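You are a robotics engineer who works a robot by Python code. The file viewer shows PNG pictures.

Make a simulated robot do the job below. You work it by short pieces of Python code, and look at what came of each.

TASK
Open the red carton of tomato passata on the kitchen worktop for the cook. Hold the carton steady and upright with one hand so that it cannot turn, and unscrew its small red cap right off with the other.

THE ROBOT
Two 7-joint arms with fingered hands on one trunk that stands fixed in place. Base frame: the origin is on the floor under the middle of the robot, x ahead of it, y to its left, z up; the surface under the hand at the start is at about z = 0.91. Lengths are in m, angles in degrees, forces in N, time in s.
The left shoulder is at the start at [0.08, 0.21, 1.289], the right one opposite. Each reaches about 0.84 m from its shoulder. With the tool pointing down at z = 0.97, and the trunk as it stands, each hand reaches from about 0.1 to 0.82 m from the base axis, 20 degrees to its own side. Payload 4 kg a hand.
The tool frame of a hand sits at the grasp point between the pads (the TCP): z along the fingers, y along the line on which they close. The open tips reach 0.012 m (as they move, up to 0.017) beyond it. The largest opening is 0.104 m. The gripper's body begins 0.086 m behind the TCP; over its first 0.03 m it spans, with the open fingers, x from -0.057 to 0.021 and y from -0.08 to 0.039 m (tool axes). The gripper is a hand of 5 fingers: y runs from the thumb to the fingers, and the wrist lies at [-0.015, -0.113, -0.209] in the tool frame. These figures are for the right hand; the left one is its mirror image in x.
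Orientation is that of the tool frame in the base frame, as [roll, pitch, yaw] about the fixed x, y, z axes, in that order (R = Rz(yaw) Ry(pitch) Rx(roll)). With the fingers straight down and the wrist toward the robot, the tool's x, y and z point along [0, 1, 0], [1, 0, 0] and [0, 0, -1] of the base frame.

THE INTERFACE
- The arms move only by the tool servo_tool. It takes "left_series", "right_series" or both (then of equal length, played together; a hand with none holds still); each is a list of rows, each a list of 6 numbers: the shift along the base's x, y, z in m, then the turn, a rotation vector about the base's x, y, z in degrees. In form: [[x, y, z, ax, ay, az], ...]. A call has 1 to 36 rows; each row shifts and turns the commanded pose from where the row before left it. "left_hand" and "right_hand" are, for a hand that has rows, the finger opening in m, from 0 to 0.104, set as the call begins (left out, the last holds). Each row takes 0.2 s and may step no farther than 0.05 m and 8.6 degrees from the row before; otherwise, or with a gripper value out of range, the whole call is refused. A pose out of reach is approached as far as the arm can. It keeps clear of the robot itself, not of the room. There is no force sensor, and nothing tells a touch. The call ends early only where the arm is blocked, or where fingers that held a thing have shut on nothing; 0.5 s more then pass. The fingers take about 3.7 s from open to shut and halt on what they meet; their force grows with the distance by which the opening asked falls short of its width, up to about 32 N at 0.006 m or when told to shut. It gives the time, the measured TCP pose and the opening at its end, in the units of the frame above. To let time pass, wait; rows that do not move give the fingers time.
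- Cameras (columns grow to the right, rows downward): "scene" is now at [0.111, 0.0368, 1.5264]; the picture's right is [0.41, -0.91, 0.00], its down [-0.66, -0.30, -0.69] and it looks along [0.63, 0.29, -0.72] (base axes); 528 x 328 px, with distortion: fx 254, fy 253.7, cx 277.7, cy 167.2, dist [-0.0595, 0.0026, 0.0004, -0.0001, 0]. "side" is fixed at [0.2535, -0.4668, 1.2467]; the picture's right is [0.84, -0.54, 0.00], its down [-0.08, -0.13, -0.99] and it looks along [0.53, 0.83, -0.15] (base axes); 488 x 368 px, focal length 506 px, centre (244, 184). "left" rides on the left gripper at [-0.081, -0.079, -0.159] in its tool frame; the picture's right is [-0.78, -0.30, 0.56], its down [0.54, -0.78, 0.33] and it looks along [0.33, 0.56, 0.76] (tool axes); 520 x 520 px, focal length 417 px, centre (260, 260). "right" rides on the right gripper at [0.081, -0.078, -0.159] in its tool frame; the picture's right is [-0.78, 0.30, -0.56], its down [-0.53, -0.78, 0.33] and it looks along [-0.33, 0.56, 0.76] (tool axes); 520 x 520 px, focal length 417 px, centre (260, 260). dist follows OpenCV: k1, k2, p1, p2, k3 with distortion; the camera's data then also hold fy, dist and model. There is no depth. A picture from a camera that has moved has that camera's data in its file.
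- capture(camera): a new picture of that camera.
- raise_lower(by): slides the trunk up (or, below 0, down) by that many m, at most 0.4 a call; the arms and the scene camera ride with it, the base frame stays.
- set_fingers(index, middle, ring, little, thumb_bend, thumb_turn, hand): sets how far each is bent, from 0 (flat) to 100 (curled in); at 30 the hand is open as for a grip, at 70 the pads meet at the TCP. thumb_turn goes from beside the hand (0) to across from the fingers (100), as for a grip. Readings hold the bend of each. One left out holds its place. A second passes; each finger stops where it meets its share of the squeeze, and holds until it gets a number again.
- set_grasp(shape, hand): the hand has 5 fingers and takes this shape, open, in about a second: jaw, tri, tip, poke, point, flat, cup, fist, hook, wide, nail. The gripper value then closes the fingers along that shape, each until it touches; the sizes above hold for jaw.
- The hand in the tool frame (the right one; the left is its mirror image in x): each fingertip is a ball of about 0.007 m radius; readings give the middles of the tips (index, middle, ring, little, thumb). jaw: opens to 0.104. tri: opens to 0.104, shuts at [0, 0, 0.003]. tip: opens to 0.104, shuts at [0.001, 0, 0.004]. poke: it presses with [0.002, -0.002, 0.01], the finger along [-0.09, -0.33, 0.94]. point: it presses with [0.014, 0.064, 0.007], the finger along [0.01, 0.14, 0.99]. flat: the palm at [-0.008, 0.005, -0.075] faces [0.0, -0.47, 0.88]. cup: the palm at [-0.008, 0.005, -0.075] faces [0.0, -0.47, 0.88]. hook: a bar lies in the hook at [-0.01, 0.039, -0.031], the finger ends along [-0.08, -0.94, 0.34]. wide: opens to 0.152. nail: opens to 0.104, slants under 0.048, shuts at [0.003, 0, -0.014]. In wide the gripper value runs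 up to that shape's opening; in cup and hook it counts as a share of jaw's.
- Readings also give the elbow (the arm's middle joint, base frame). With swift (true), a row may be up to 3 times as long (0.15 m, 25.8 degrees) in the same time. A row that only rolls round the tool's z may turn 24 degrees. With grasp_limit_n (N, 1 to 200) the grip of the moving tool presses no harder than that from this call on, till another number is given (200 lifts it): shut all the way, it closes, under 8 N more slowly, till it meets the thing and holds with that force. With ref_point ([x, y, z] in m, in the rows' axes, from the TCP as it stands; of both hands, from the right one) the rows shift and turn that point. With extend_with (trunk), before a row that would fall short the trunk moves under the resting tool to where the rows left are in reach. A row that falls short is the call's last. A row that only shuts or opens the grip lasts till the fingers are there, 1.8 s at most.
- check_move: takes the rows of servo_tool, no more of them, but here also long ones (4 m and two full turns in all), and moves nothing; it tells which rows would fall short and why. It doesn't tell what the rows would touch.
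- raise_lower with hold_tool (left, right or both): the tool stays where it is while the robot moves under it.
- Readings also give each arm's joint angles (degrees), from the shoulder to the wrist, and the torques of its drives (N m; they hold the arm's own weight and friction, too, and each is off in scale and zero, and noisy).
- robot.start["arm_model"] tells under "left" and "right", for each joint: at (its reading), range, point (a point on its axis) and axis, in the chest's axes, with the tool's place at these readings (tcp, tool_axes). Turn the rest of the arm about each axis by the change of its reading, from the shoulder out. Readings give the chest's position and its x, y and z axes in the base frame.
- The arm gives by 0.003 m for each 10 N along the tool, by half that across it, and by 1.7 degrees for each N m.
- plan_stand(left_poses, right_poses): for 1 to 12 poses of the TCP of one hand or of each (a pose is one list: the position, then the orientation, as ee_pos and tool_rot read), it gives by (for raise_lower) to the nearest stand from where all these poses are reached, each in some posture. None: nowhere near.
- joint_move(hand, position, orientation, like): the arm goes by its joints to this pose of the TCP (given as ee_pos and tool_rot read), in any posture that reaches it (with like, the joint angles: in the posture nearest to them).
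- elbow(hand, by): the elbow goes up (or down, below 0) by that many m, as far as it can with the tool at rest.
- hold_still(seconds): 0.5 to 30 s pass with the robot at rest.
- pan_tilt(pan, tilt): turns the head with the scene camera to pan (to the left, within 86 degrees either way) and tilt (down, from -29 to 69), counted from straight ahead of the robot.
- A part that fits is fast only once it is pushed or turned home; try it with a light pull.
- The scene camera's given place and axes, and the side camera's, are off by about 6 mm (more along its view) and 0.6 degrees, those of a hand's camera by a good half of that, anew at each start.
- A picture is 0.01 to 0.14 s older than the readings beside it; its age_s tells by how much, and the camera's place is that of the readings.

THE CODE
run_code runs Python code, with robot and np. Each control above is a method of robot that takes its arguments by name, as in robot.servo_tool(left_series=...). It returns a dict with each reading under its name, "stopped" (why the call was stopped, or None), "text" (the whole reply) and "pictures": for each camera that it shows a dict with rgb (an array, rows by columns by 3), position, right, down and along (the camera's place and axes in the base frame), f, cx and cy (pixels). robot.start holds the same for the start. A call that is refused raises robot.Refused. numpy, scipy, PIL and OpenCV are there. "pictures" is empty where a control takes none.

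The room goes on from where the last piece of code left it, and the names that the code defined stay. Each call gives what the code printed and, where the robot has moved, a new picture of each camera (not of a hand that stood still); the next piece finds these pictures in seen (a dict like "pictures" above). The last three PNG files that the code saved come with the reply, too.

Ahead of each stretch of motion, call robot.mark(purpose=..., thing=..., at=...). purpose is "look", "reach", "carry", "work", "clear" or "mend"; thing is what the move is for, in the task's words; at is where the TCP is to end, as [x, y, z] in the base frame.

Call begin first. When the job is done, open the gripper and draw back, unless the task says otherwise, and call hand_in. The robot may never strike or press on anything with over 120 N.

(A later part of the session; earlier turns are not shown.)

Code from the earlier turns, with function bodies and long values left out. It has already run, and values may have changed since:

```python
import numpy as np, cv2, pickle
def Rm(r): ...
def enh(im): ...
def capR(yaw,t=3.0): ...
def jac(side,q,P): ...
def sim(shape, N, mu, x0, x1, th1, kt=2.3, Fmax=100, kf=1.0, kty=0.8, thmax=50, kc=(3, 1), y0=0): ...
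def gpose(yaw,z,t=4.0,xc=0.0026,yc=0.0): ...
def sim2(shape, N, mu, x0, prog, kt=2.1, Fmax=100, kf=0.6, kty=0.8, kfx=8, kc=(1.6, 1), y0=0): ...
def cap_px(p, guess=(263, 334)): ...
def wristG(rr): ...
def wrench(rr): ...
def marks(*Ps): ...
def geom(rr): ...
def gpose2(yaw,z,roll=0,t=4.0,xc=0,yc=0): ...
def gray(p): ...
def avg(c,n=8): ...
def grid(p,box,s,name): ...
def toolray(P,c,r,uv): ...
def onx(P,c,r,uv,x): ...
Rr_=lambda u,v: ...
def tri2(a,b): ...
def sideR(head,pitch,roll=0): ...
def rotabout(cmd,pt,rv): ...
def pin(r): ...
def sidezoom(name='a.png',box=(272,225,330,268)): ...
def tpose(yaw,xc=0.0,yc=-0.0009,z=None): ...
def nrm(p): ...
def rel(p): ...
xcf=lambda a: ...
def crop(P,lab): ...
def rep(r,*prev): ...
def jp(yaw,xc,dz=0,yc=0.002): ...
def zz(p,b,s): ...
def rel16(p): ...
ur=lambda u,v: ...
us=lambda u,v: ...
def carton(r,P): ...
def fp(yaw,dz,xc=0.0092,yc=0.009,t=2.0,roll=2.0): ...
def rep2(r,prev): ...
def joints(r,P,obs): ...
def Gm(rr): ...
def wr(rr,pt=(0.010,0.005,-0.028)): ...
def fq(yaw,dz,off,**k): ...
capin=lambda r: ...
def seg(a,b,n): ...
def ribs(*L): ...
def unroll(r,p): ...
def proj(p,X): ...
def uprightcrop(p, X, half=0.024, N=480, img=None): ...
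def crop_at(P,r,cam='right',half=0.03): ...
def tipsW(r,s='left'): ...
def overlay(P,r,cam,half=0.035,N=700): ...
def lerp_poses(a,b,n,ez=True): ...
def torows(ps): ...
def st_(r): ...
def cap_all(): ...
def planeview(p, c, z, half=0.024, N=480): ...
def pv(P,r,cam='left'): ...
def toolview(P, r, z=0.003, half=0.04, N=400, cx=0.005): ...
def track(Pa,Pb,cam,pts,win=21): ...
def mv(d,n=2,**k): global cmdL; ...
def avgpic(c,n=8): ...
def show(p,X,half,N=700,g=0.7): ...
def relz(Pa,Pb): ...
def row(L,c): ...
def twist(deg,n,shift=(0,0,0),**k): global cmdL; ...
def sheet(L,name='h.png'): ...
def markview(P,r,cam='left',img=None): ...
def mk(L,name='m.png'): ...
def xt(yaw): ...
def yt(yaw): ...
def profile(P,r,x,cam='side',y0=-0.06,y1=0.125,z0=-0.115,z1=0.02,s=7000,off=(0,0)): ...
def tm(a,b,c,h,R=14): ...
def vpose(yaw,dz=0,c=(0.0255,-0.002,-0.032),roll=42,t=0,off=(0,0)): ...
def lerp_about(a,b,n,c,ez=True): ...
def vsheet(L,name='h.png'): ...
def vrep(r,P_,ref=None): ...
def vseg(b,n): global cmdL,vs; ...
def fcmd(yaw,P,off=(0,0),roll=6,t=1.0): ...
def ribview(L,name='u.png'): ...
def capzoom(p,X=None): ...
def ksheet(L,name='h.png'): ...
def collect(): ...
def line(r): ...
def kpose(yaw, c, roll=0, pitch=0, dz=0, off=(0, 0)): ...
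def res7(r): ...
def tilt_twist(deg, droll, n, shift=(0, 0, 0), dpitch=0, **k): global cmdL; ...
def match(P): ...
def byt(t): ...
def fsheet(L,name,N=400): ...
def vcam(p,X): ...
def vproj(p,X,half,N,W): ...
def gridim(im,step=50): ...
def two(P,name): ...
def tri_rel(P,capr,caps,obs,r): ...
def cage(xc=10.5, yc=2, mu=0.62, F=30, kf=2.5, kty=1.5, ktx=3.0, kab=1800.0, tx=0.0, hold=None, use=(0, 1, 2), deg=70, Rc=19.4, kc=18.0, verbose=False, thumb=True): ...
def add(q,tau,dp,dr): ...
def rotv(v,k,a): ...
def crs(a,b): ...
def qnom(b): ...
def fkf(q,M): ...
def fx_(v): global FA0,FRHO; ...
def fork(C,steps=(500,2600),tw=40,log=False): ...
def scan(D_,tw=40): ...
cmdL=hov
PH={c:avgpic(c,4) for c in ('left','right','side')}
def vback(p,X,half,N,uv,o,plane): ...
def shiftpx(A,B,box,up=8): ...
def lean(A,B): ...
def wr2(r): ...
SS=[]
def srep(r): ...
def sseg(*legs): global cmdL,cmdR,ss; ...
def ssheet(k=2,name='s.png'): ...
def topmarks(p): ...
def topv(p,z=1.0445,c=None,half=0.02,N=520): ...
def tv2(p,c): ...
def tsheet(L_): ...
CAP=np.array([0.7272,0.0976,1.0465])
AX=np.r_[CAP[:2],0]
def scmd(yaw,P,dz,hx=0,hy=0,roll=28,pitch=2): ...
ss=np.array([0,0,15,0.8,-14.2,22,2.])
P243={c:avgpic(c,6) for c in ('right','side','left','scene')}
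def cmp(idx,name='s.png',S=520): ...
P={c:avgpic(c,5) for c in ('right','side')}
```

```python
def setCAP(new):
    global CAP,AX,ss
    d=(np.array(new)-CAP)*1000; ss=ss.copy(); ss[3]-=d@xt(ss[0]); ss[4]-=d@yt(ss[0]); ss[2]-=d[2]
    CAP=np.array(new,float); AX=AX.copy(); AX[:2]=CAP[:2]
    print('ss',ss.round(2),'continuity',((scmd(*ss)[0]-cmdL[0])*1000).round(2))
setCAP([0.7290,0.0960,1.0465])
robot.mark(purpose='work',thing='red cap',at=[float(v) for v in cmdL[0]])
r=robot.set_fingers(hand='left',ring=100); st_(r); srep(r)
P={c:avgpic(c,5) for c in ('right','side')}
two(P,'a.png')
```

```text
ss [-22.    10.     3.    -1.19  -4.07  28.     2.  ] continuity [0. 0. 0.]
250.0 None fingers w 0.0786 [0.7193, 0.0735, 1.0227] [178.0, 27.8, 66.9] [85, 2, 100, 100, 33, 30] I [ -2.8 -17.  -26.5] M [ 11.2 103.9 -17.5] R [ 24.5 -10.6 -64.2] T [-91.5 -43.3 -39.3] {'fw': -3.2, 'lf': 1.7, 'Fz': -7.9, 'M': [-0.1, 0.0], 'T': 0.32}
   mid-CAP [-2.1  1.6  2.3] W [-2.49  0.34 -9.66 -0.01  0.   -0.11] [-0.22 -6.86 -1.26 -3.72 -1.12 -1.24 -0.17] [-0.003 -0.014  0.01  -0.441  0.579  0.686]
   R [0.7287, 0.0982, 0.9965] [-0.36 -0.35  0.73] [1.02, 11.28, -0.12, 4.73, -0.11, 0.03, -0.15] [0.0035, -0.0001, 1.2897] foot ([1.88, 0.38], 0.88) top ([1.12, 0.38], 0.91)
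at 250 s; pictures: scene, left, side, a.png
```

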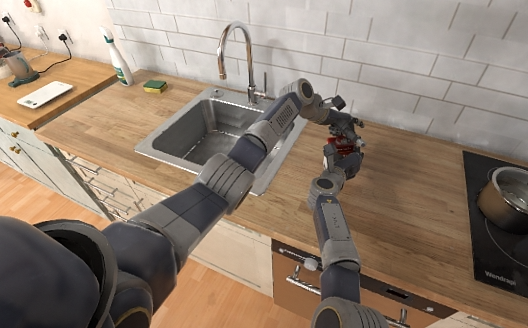

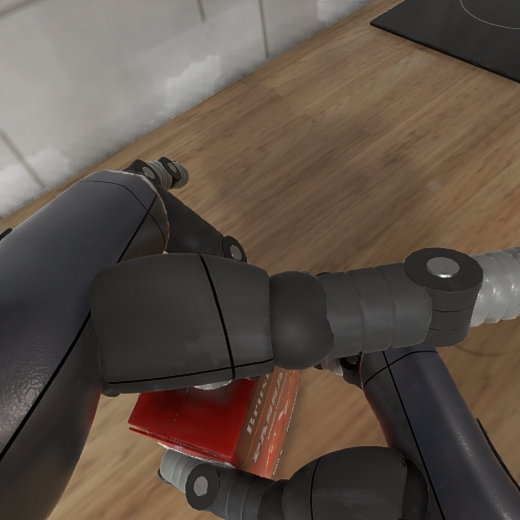

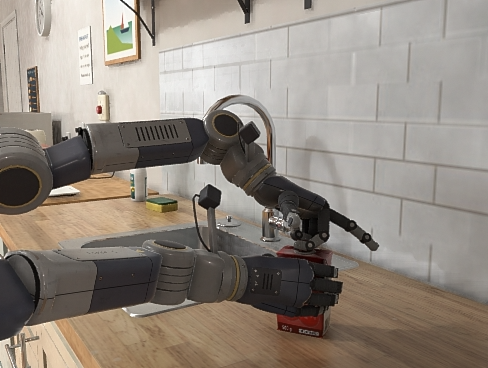

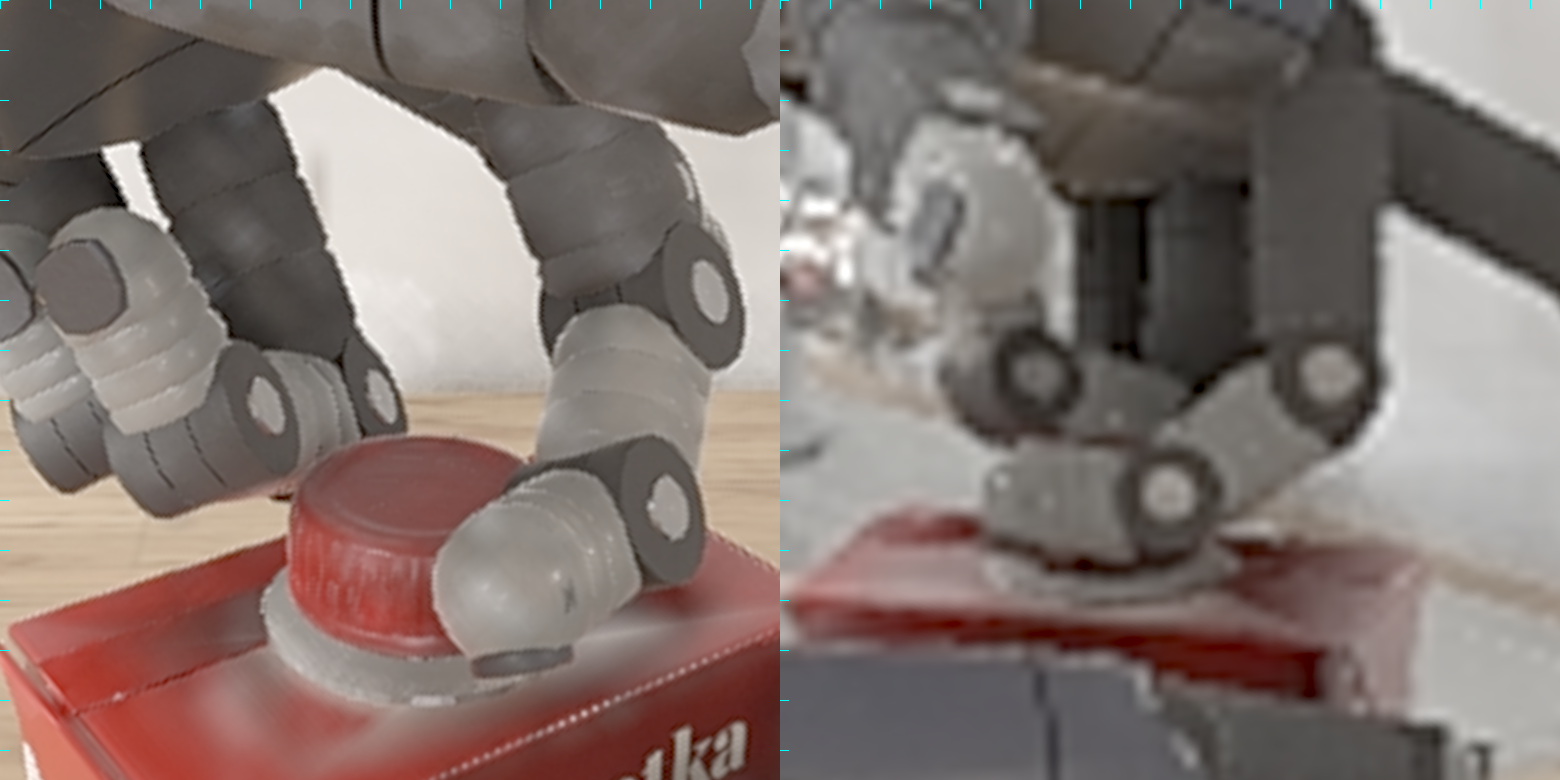

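```python
robot.mark(purpose='work',thing='red cap',at=[float(v) for v in scmd(-30,20,-3,0.4,-3.3,27,2)[0]])
r=sseg(((-30,20,-3,0.4,-3.3,27,2),4))
P={c:avgpic(c,5) for c in ('right','side')}
two(P,'a.png'); tsheet([P243['right'],P['right']])
```

```text
251.3 None fingers w 0.0799 [0.7144, 0.0753, 1.0167] [178.1, 27.0, 59.4] [84, 2, 98, 100, 33, 30] I [ -2.2 -15.6 -22.2] M [ 11.2 103.9 -17.5] R [ 24.2  -9.7 -61.2] T [-91.5 -43.3 -39.3] {'fw': 2.3, 'lf': -2.8, 'Fz': -21.9, 'M': [-0.12, -0.01], 'T': 0.37}
   mid-CAP [-4.1  1.8 -3.3] W [  7.48  -0.45 -24.29  -0.01  -0.    -0.32] [  0.19 -13.75  -2.28  -7.65  -3.18   0.33  -0.49] [-0.004 -0.014  0.01  -0.363  0.622  0.694]
   R [0.7288, 0.0985, 0.9966] [-0.44 -0.28  0.83] [0.07, 13.19, -1.42, 4.67, -0.48, 0.05, -0.03] [0.0001, 0.0012, 1.29] foot ([1.12, 0.25], 0.89) top ([1.12, 0.12], 0.84)
at 251 s; pictures: scene, left, side, a.png, m.png
```

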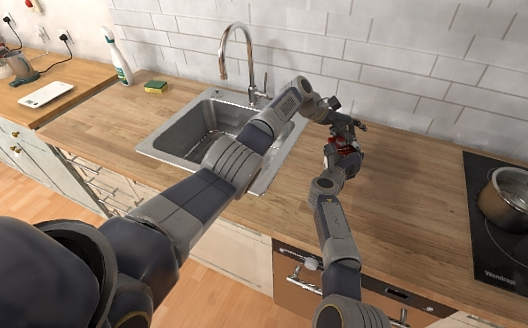

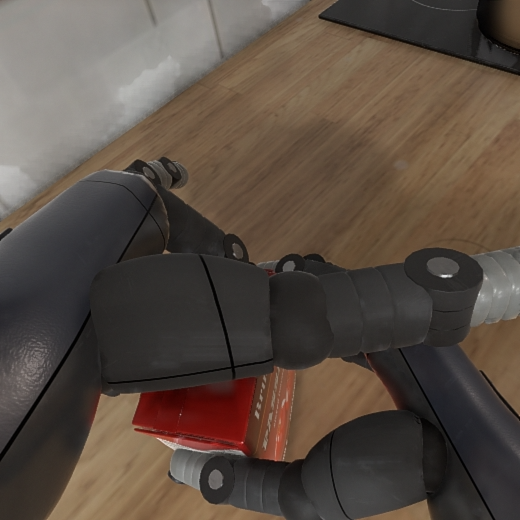

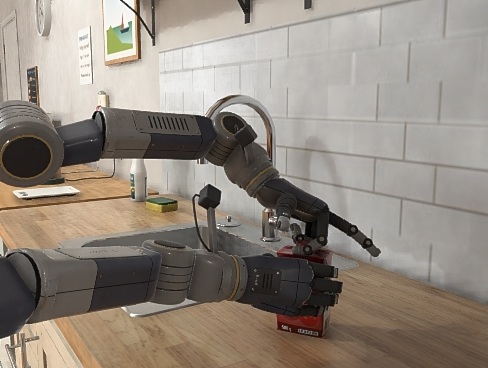

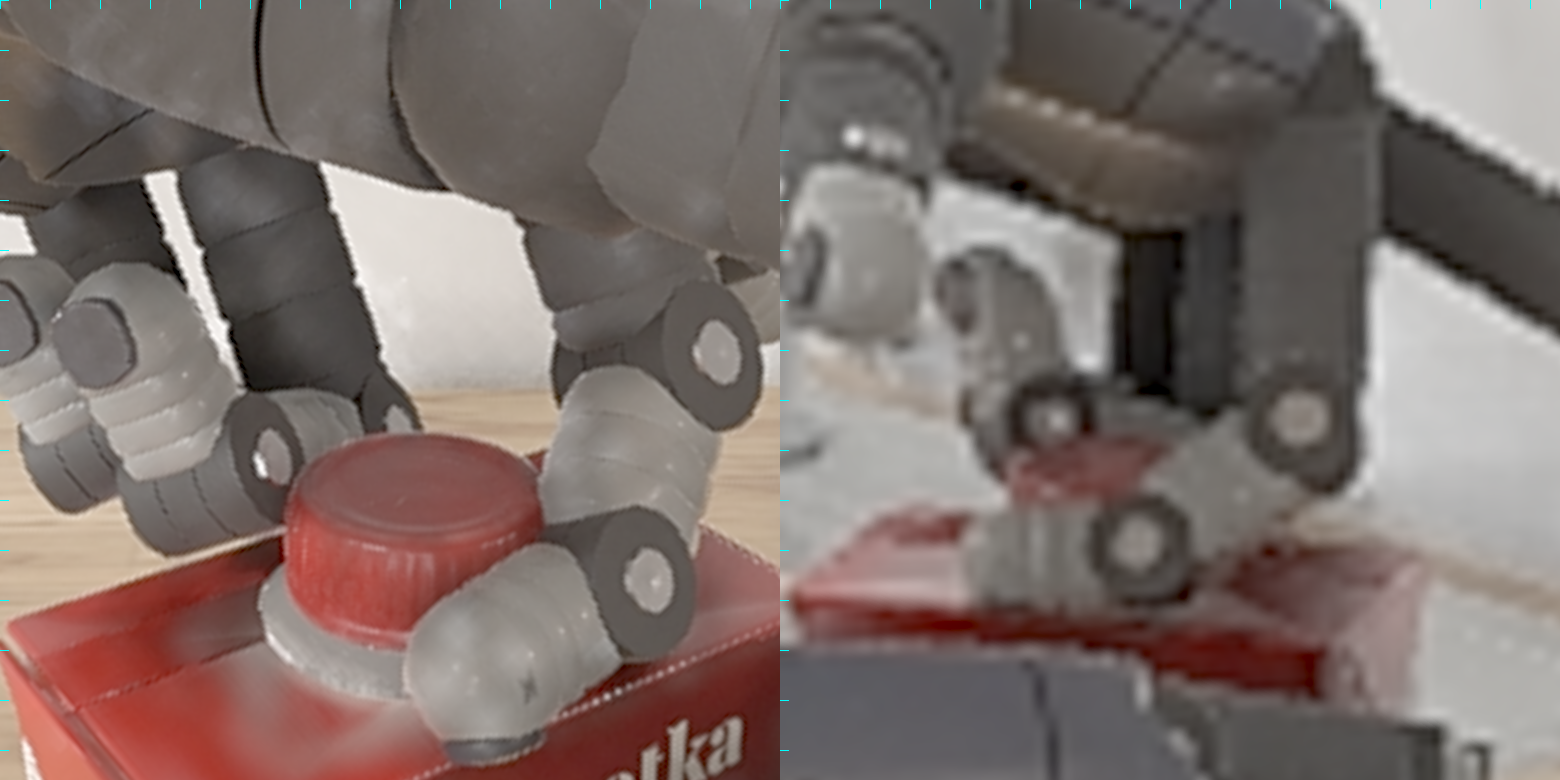

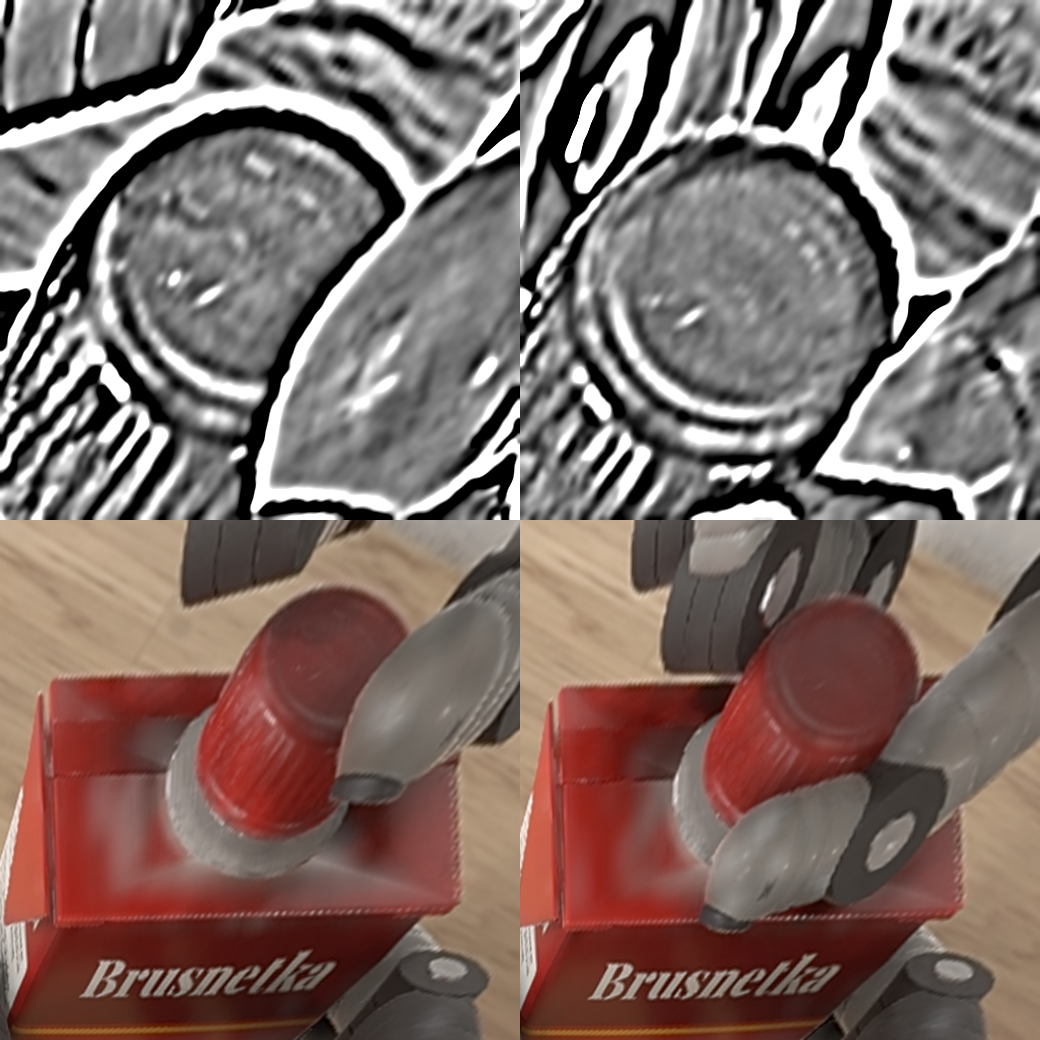

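```python
P251=P
robot.mark(purpose='work',thing='red cap',at=[float(v) for v in scmd(-22,24,-4.3,0.4,-3.3,27.5,2)[0]])
r=sseg(((-22,24,-4.3,0.4,-3.3,27.5,2),3))
P={c:avgpic(c,5) for c in ('right','side')}
two(P,'a.png'); tsheet([P251['right'],P['right']])
```

```text
252.4 None fingers w 0.0788 [0.7163, 0.0734, 1.0149] [178.4, 26.9, 66.8] [84, 2, 100, 100, 33, 30] I [ -3.8 -15.8 -23.5] M [ 11.2 103.9 -17.5] R [ 25.2  -7.6 -62.7] T [-91.5 -43.3 -39.3] {'fw': 1.1, 'lf': -1.1, 'Fz': -26.1, 'M': [-0.13, 0.01], 'T': 0.8}
   mid-CAP [-5.   1.  -5.1] W [  5.61   0.66 -28.76  -0.01   0.     0.04] [  0.84 -16.73  -3.16 -10.28  -3.76  -0.88  -0.28] [-0.003 -0.014  0.01  -0.434  0.57   0.697]
   R [0.7287, 0.0986, 0.9966] [-0.34 -0.45  0.73] [2.09, 12.33, -0.63, 5.41, -0.45, -0.21, 0.04] [0.0005, 0.0007, 1.29] foot ([1.12, 0.25], 0.9) top ([1.12, 0.12], 0.81)
at 252 s; pictures: scene, left, side, a.png, m.png
```

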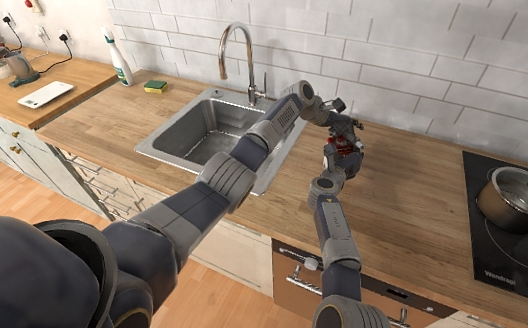

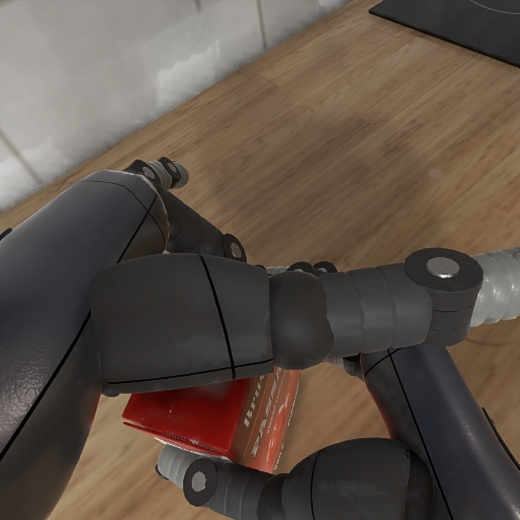

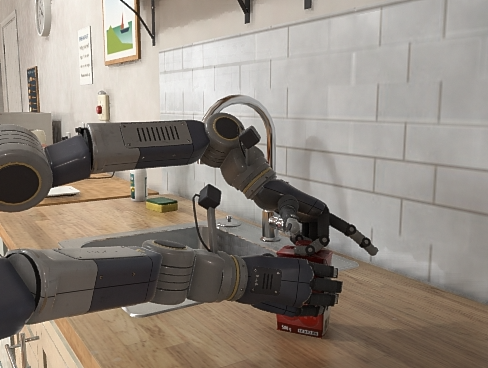

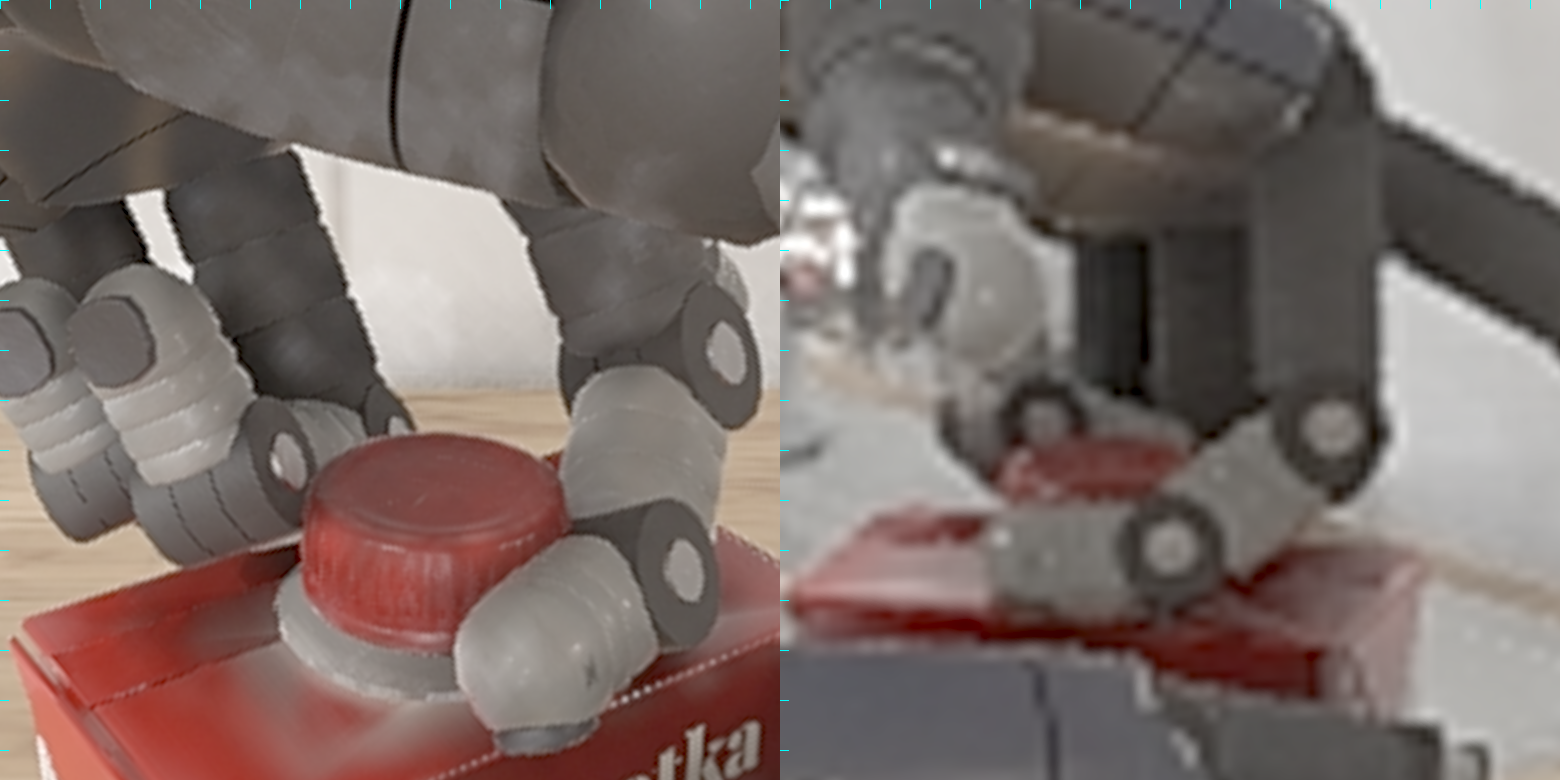

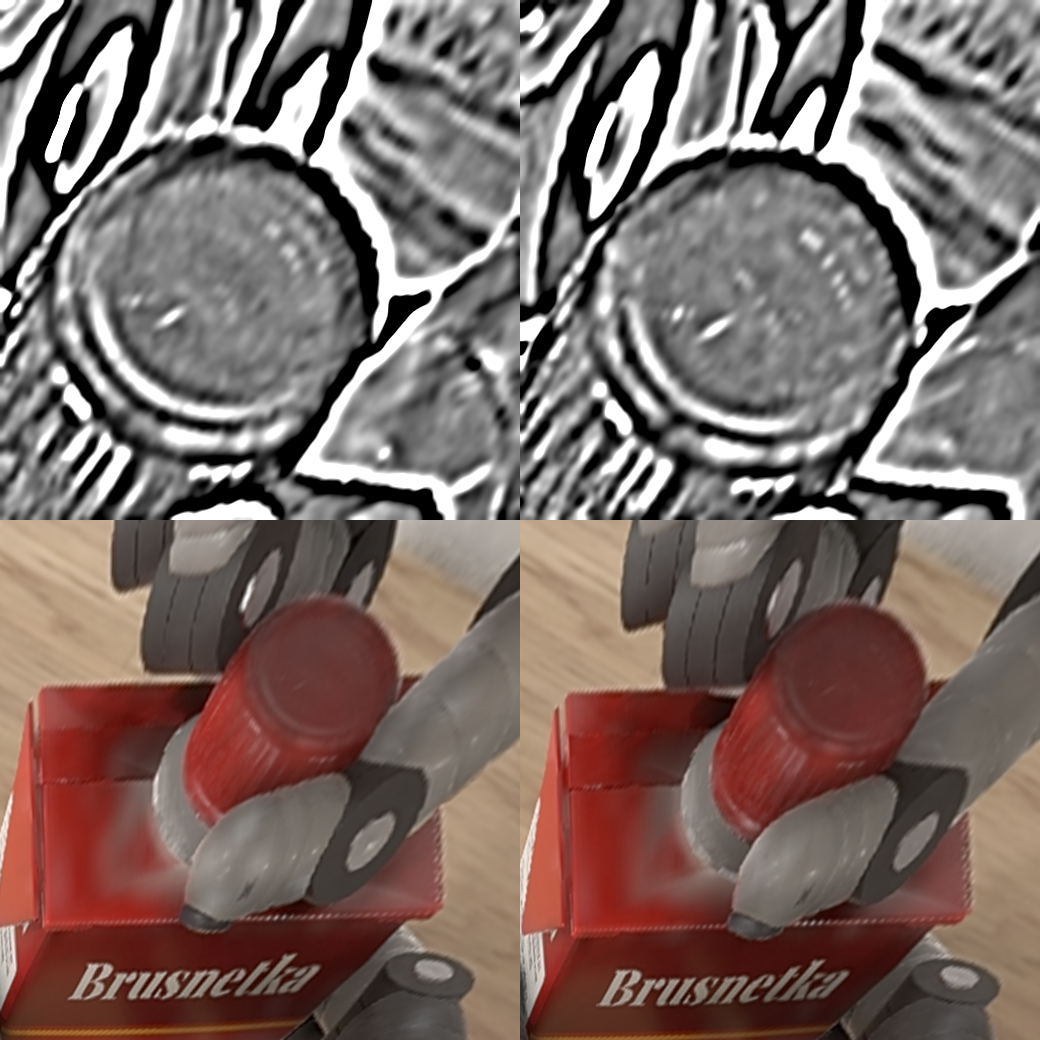

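```python
r=robot.set_fingers(hand='left',ring=94); st_(r); srep(r)
P={c:avgpic(c,5) for c in ('right','side')}
two(P,'a.png'); cmp([3,5,-1])
```

```text
253.7 None fingers w 0.0796 [0.7168, 0.0765, 1.0161] [178.2, 27.5, 67.5] [84, 2, 96, 100, 33, 30] I [ -3.2 -15.1 -23.5] M [ 11.2 103.9 -17.5] R [ 22.8 -11.1 -56.5] T [-91.5 -43.3 -39.3] {'fw': 4.4, 'lf': -4.0, 'Fz': -28.0, 'M': [-0.13, -0.0], 'T': 0.42}
   mid-CAP [-4.8  4.5 -4.1] W [ 10.77  -0.14 -30.74  -0.    -0.    -0.37] [  0.54 -17.26  -3.41  -9.94  -3.96  -0.34  -0.59] [-0.002 -0.014  0.01  -0.444  0.568  0.693]
   R [0.7279, 0.0983, 0.9968] [-0.39 -0.36  0.53] [0.79, 11.85, -0.52, 5.84, -0.33, -0.23, -0.12] [-0.0001, 0.0014, 1.29] foot ([2.0, 0.12], 0.95) top ([2.12, 0.12], 0.85)
at 254 s; pictures: scene, side, a.png, s.png
```

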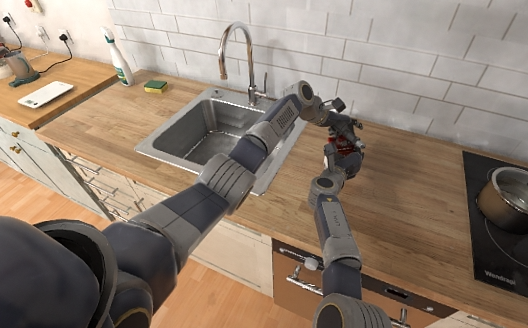

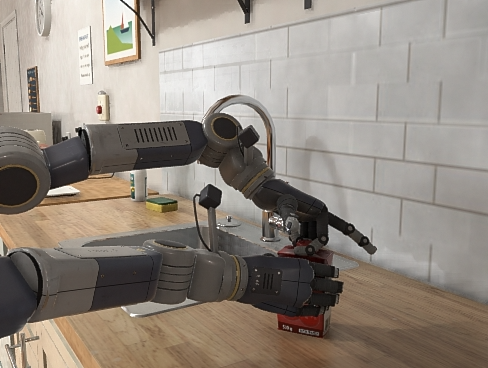

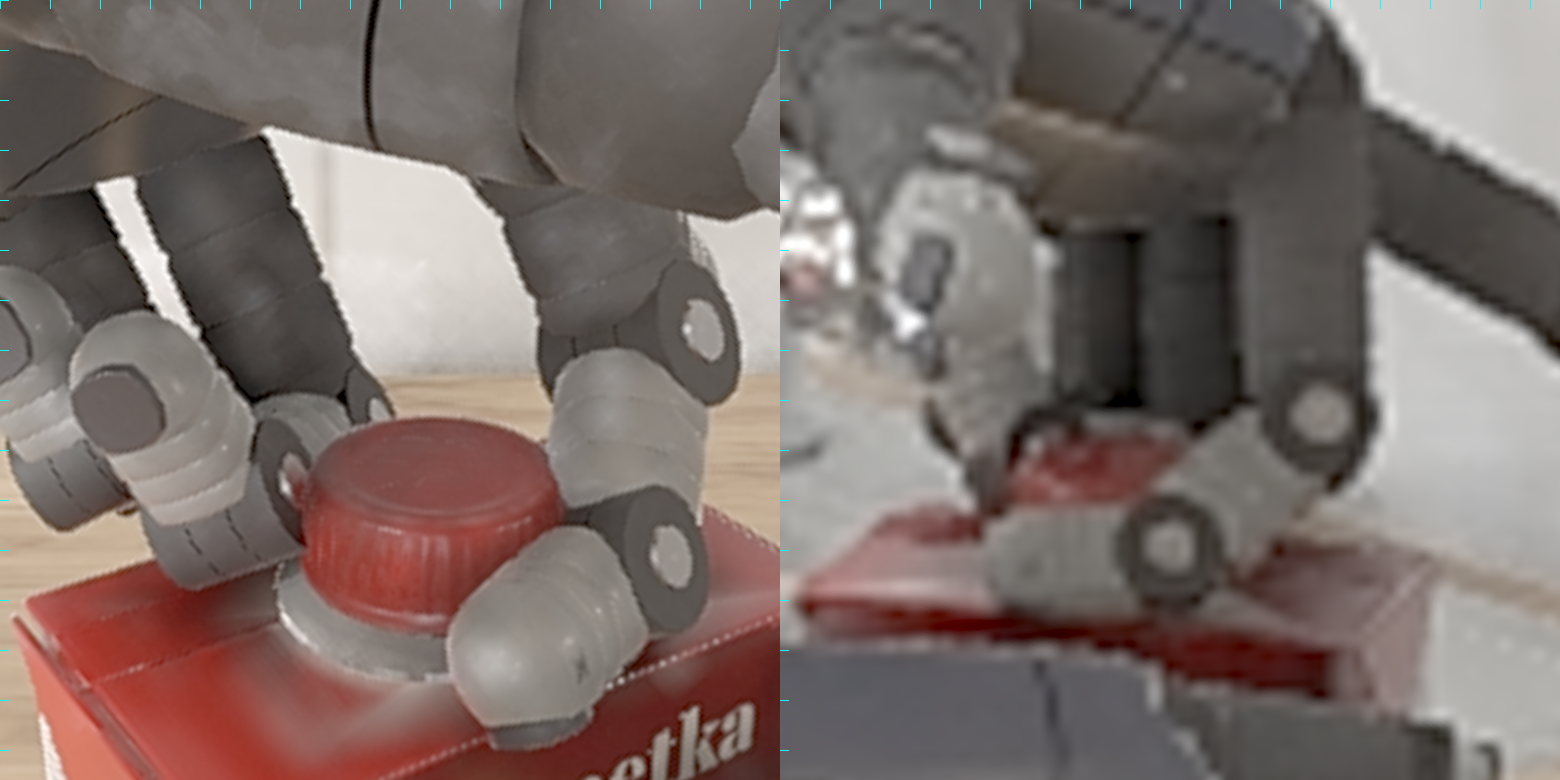

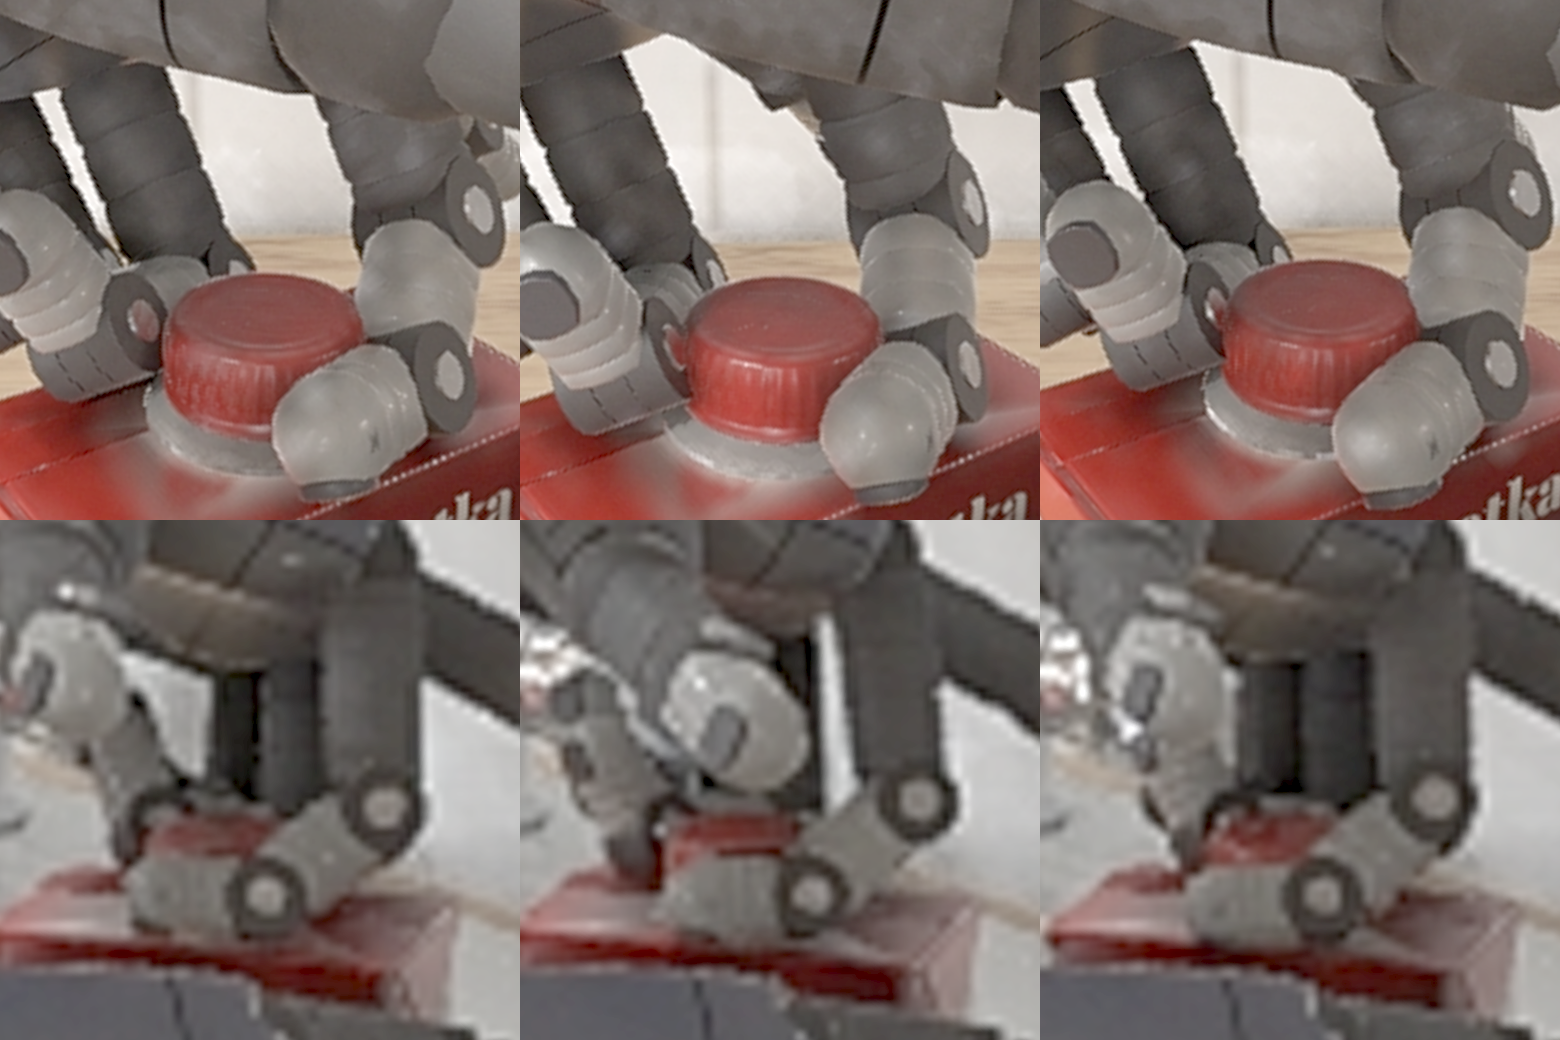

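```python
P254=P
robot.mark(purpose='work',thing='red cap',at=[float(v) for v in scmd(-8,14,-2.8,2.4,-4.3,24,2)[0]])
r=sseg(((-8,14,-2.8,2.4,-4.3,24,2),5))
P={c:avgpic(c,5) for c in ('right','side')}
two(P,'a.png'); tsheet([P251['right'],P254['right'],P['right']])
```

```text
255.4 None fingers w 0.0805 [0.7223, 0.0762, 1.0168] [178.0, 23.8, 80.9] [84, 2, 95, 100, 33, 30] I [ -1.6 -15.5 -22.5] M [ 11.2 103.9 -17.5] R [ 22.8 -11.1 -54.8] T [-91.5 -43.3 -39.3] {'fw': 4.1, 'lf': -2.7, 'Fz': -17.2, 'M': [-0.05, 0.02], 'T': 0.46}
   mid-CAP [-5.4  3.5 -1.9] W [  7.86   0.92 -18.88   0.01   0.    -0.08] [  0.94 -10.03  -1.63  -6.97  -2.14  -1.02  -0.25] [ 0.001 -0.015  0.009 -0.574  0.407  0.711]
   R [0.7303, 0.0995, 0.9977] [-0.41 -0.38  1.04] [0.25, 11.04, -0.03, 5.23, -0.13, -0.47, -0.09] [0.0015, 0.001, 1.2898] foot ([2.25, 0.12], 0.89) top ([2.0, 0.12], 0.87)
at 255 s; pictures: scene, left, side, a.png, m.png
```

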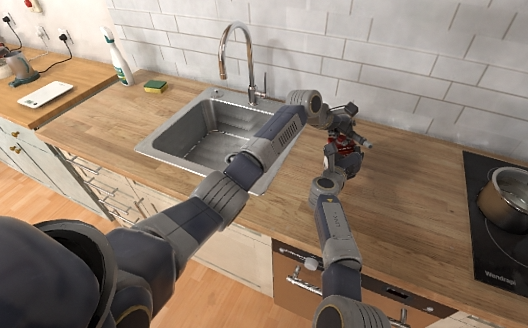

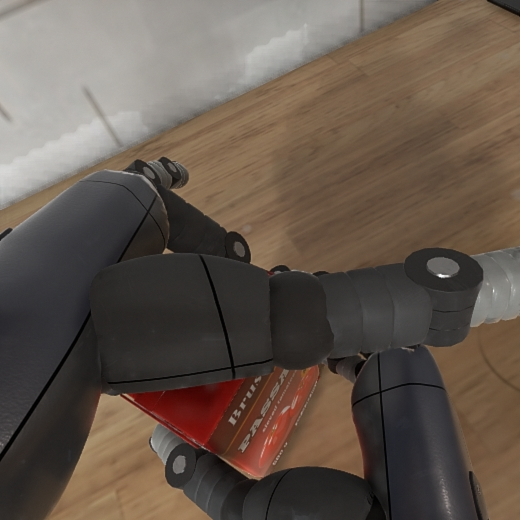

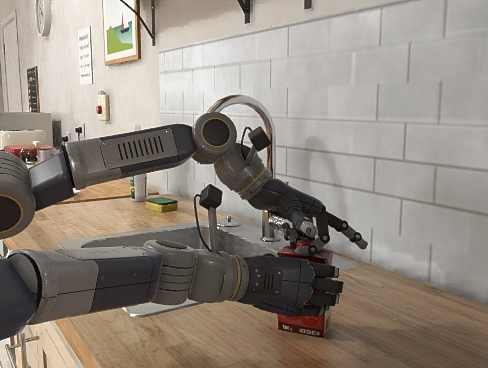

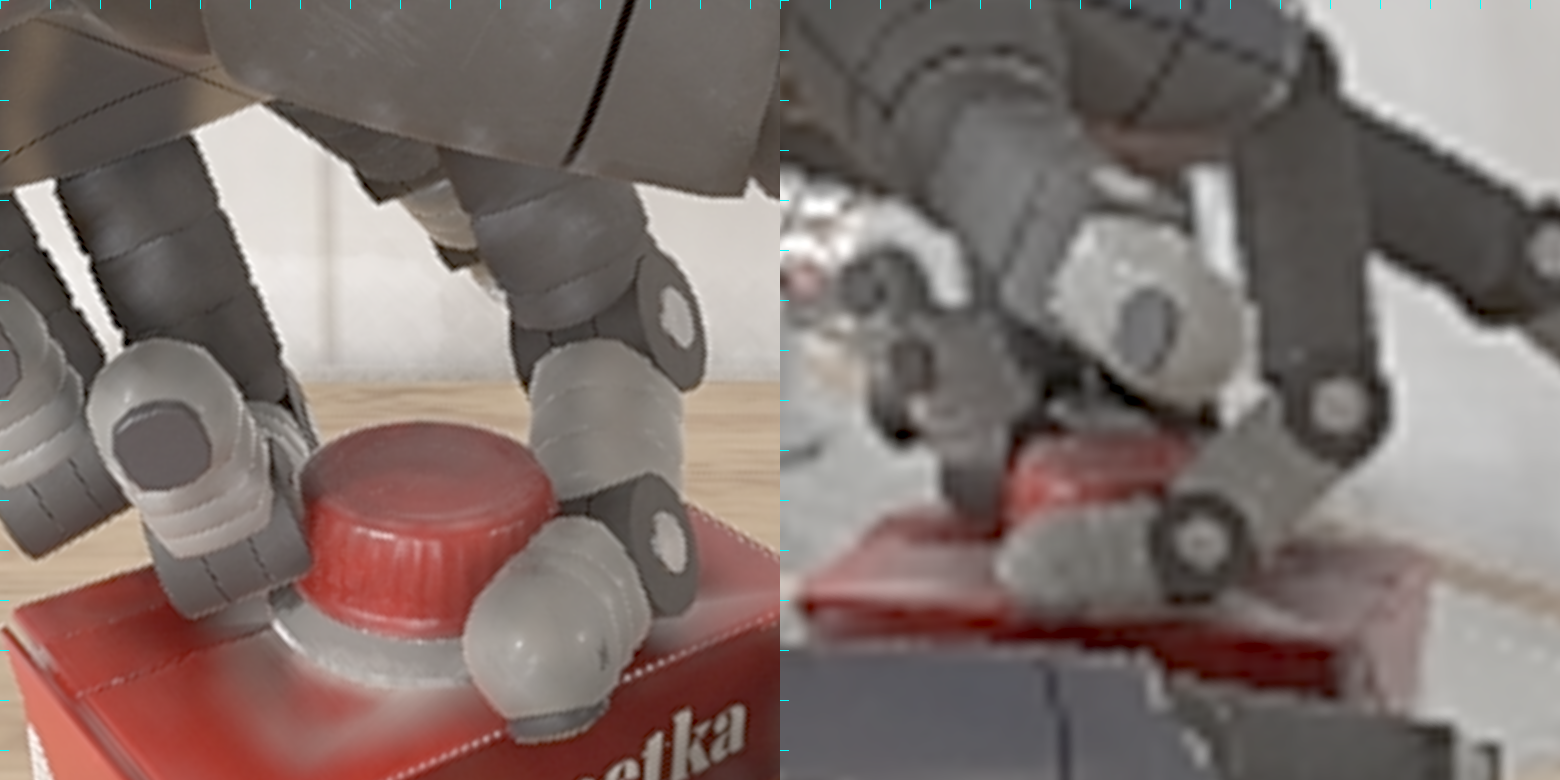

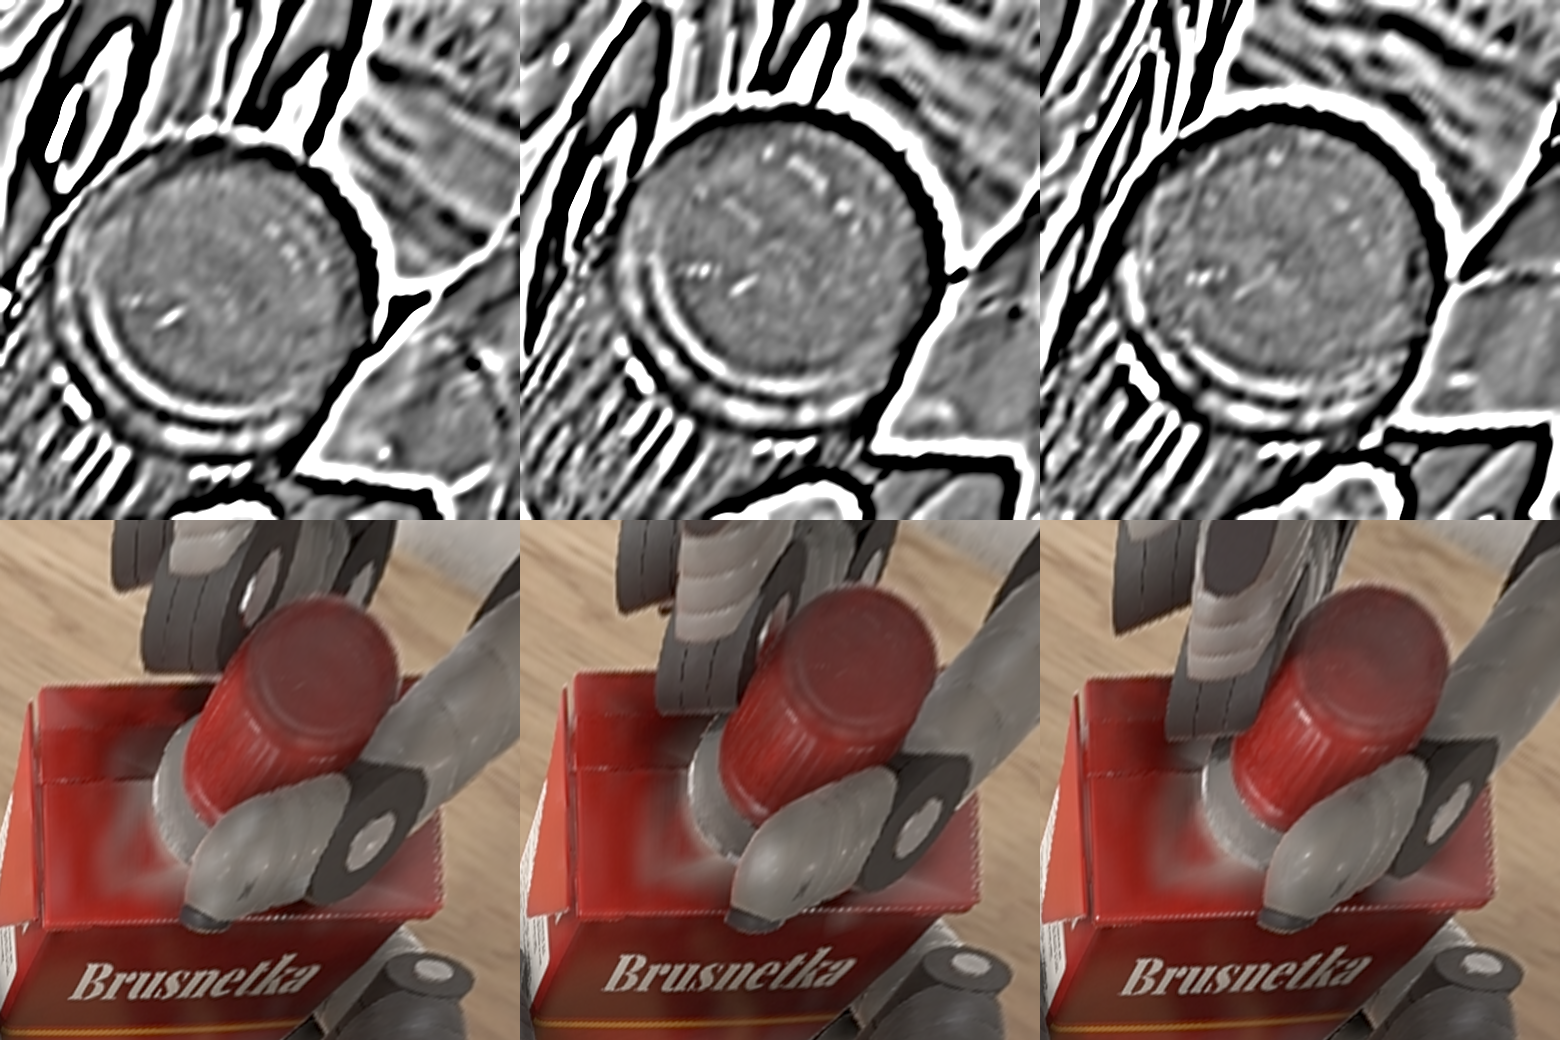

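```python
P255=P
for r,P_ in SS:
    print(r['time'],np.round(r['left_tool_rot'],1),r['right_joint torques'],r['right_ee_pos'],r['right_tool_rot'])
cmp([4,6,-1],S=600); cmp([7,8,9],'t.png',S=600)
```

```text
226.3 [178.4  27.5  79.2] [2.34, 11.83, 0.1, 5.55, -0.21, -0.28, -0.14] [0.7268, 0.1006, 0.9962] [178.4, -72.3, 33.7]
227.8 [177.9  28.9  65.5] [1.76, 12.41, -0.79, 4.68, -0.42, -0.11, -0.04] [0.7269, 0.1002, 0.9963] [178.2, -72.2, 33.2]
228.7 [178.1  28.1  63.2] [2.86, 12.4, -0.06, 6.29, -0.4, -0.31, -0.13] [0.7269, 0.1002, 0.9963] [178.4, -72.1, 33.3]
230.0 [178.1  28.2  63. ] [2.79, 12.24, -0.11, 6.06, -0.3, -0.26, -0.09] [0.7267, 0.1002, 0.9964] [178.4, -72.1, 33.4]
231.7 [177.8  26.9  84.4] [1.72, 10.75, 0.45, 5.19, -0.16, -0.56, -0.18] [0.7268, 0.1009, 0.9963] [178.7, -72.4, 33.8]
233.1 [178.1  23.6  77.3] [3.35, 10.53, 0.73, 5.33, -0.06, -0.53, -0.11] [0.7275, 0.1003, 0.9962] [177.9, -72.2, 34.1]
234.6 [178.   23.   77.4] [1.7, 11.57, 0.13, 6.17, -0.28, -0.56, -0.08] [0.7276, 0.1005, 0.9961] [178.0, -72.2, 33.8]
236.3 [178.   20.5  98.1] [2.59, 10.48, 0.29, 4.82, -0.2, -0.93, -0.1] [0.7277, 0.1, 0.9979] [178.1, -72.4, 34.5]
237.8 [177.7  20.6 114.2] [1.4, 10.59, -0.15, 5.21, -0.28, -1.24, 0.03] [0.7309, 0.1011, 0.9968] [178.4, -72.2, 33.8]
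239.1 [177.8  20.9 103.5] [0.7, 11.3, -0.18, 5.06, -0.21, -0.57, -0.06] [0.7295, 0.1003, 0.9969] [177.9, -72.3, 33.9]
240.7 [177.4  22.1  89.3] [0.84, 11.71, -0.61, 4.34, -0.25, -0.26, -0.03] [0.7292, 0.0999, 0.9969] [178.3, -72.3, 33.5]
243.3 [177.7  27.8  78.8] [0.27, 11.48, -0.55, 4.68, -0.21, 0.01, -0.04] [0.7297, 0.0985, 0.9962] [178.1, -72.2, 33.6]
246.4 [177.9  28.1  72.9] [0.57, 12.07, -0.32, 5.74, -0.27, -0.5, -0.06] [0.7277, 0.0991, 0.9958] [178.4, -72.4, 33.5]
248.7 [177.4  27.7  66.8] [0.01, 11.71, -0.75, 4.85, -0.27, 0.0, -0.07] [0.7287, 0.0981, 0.9965] [178.4, -72.1, 33.3]
250.0 [178.   27.8  66.9] [1.02, 11.28, -0.12, 4.73, -0.11, 0.03, -0.15] [0.7287, 0.0982, 0.9965] [178.4, -72.1, 33.3]
251.3 [178.1  27.   59.4] [0.07, 13.19, -1.42, 4.67, -0.48, 0.05, -0.03] [0.7288, 0.0985, 0.9966] [178.3, -72.0, 33.5]
252.4 [178.4  26.9  66.8] [2.09, 12.33, -0.63, 5.41, -0.45, -0.21, 0.04] [0.7287, 0.0986, 0.9966] [178.3, -72.2, 33.4]
253.7 [178.2  27.5  67.5] [0.79, 11.85, -0.52, 5.84, -0.33, -0.23, -0.12] [0.7279, 0.0983, 0.9968] [178.3, -72.1, 33.2]
255.4 [178.   23.8  80.9] [0.25, 11.04, -0.03, 5.23, -0.13, -0.47, -0.09] [0.7303, 0.0995, 0.9977] [178.2, -72.1, 33.8]
at 255 s; pictures: s.png, t.png
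```

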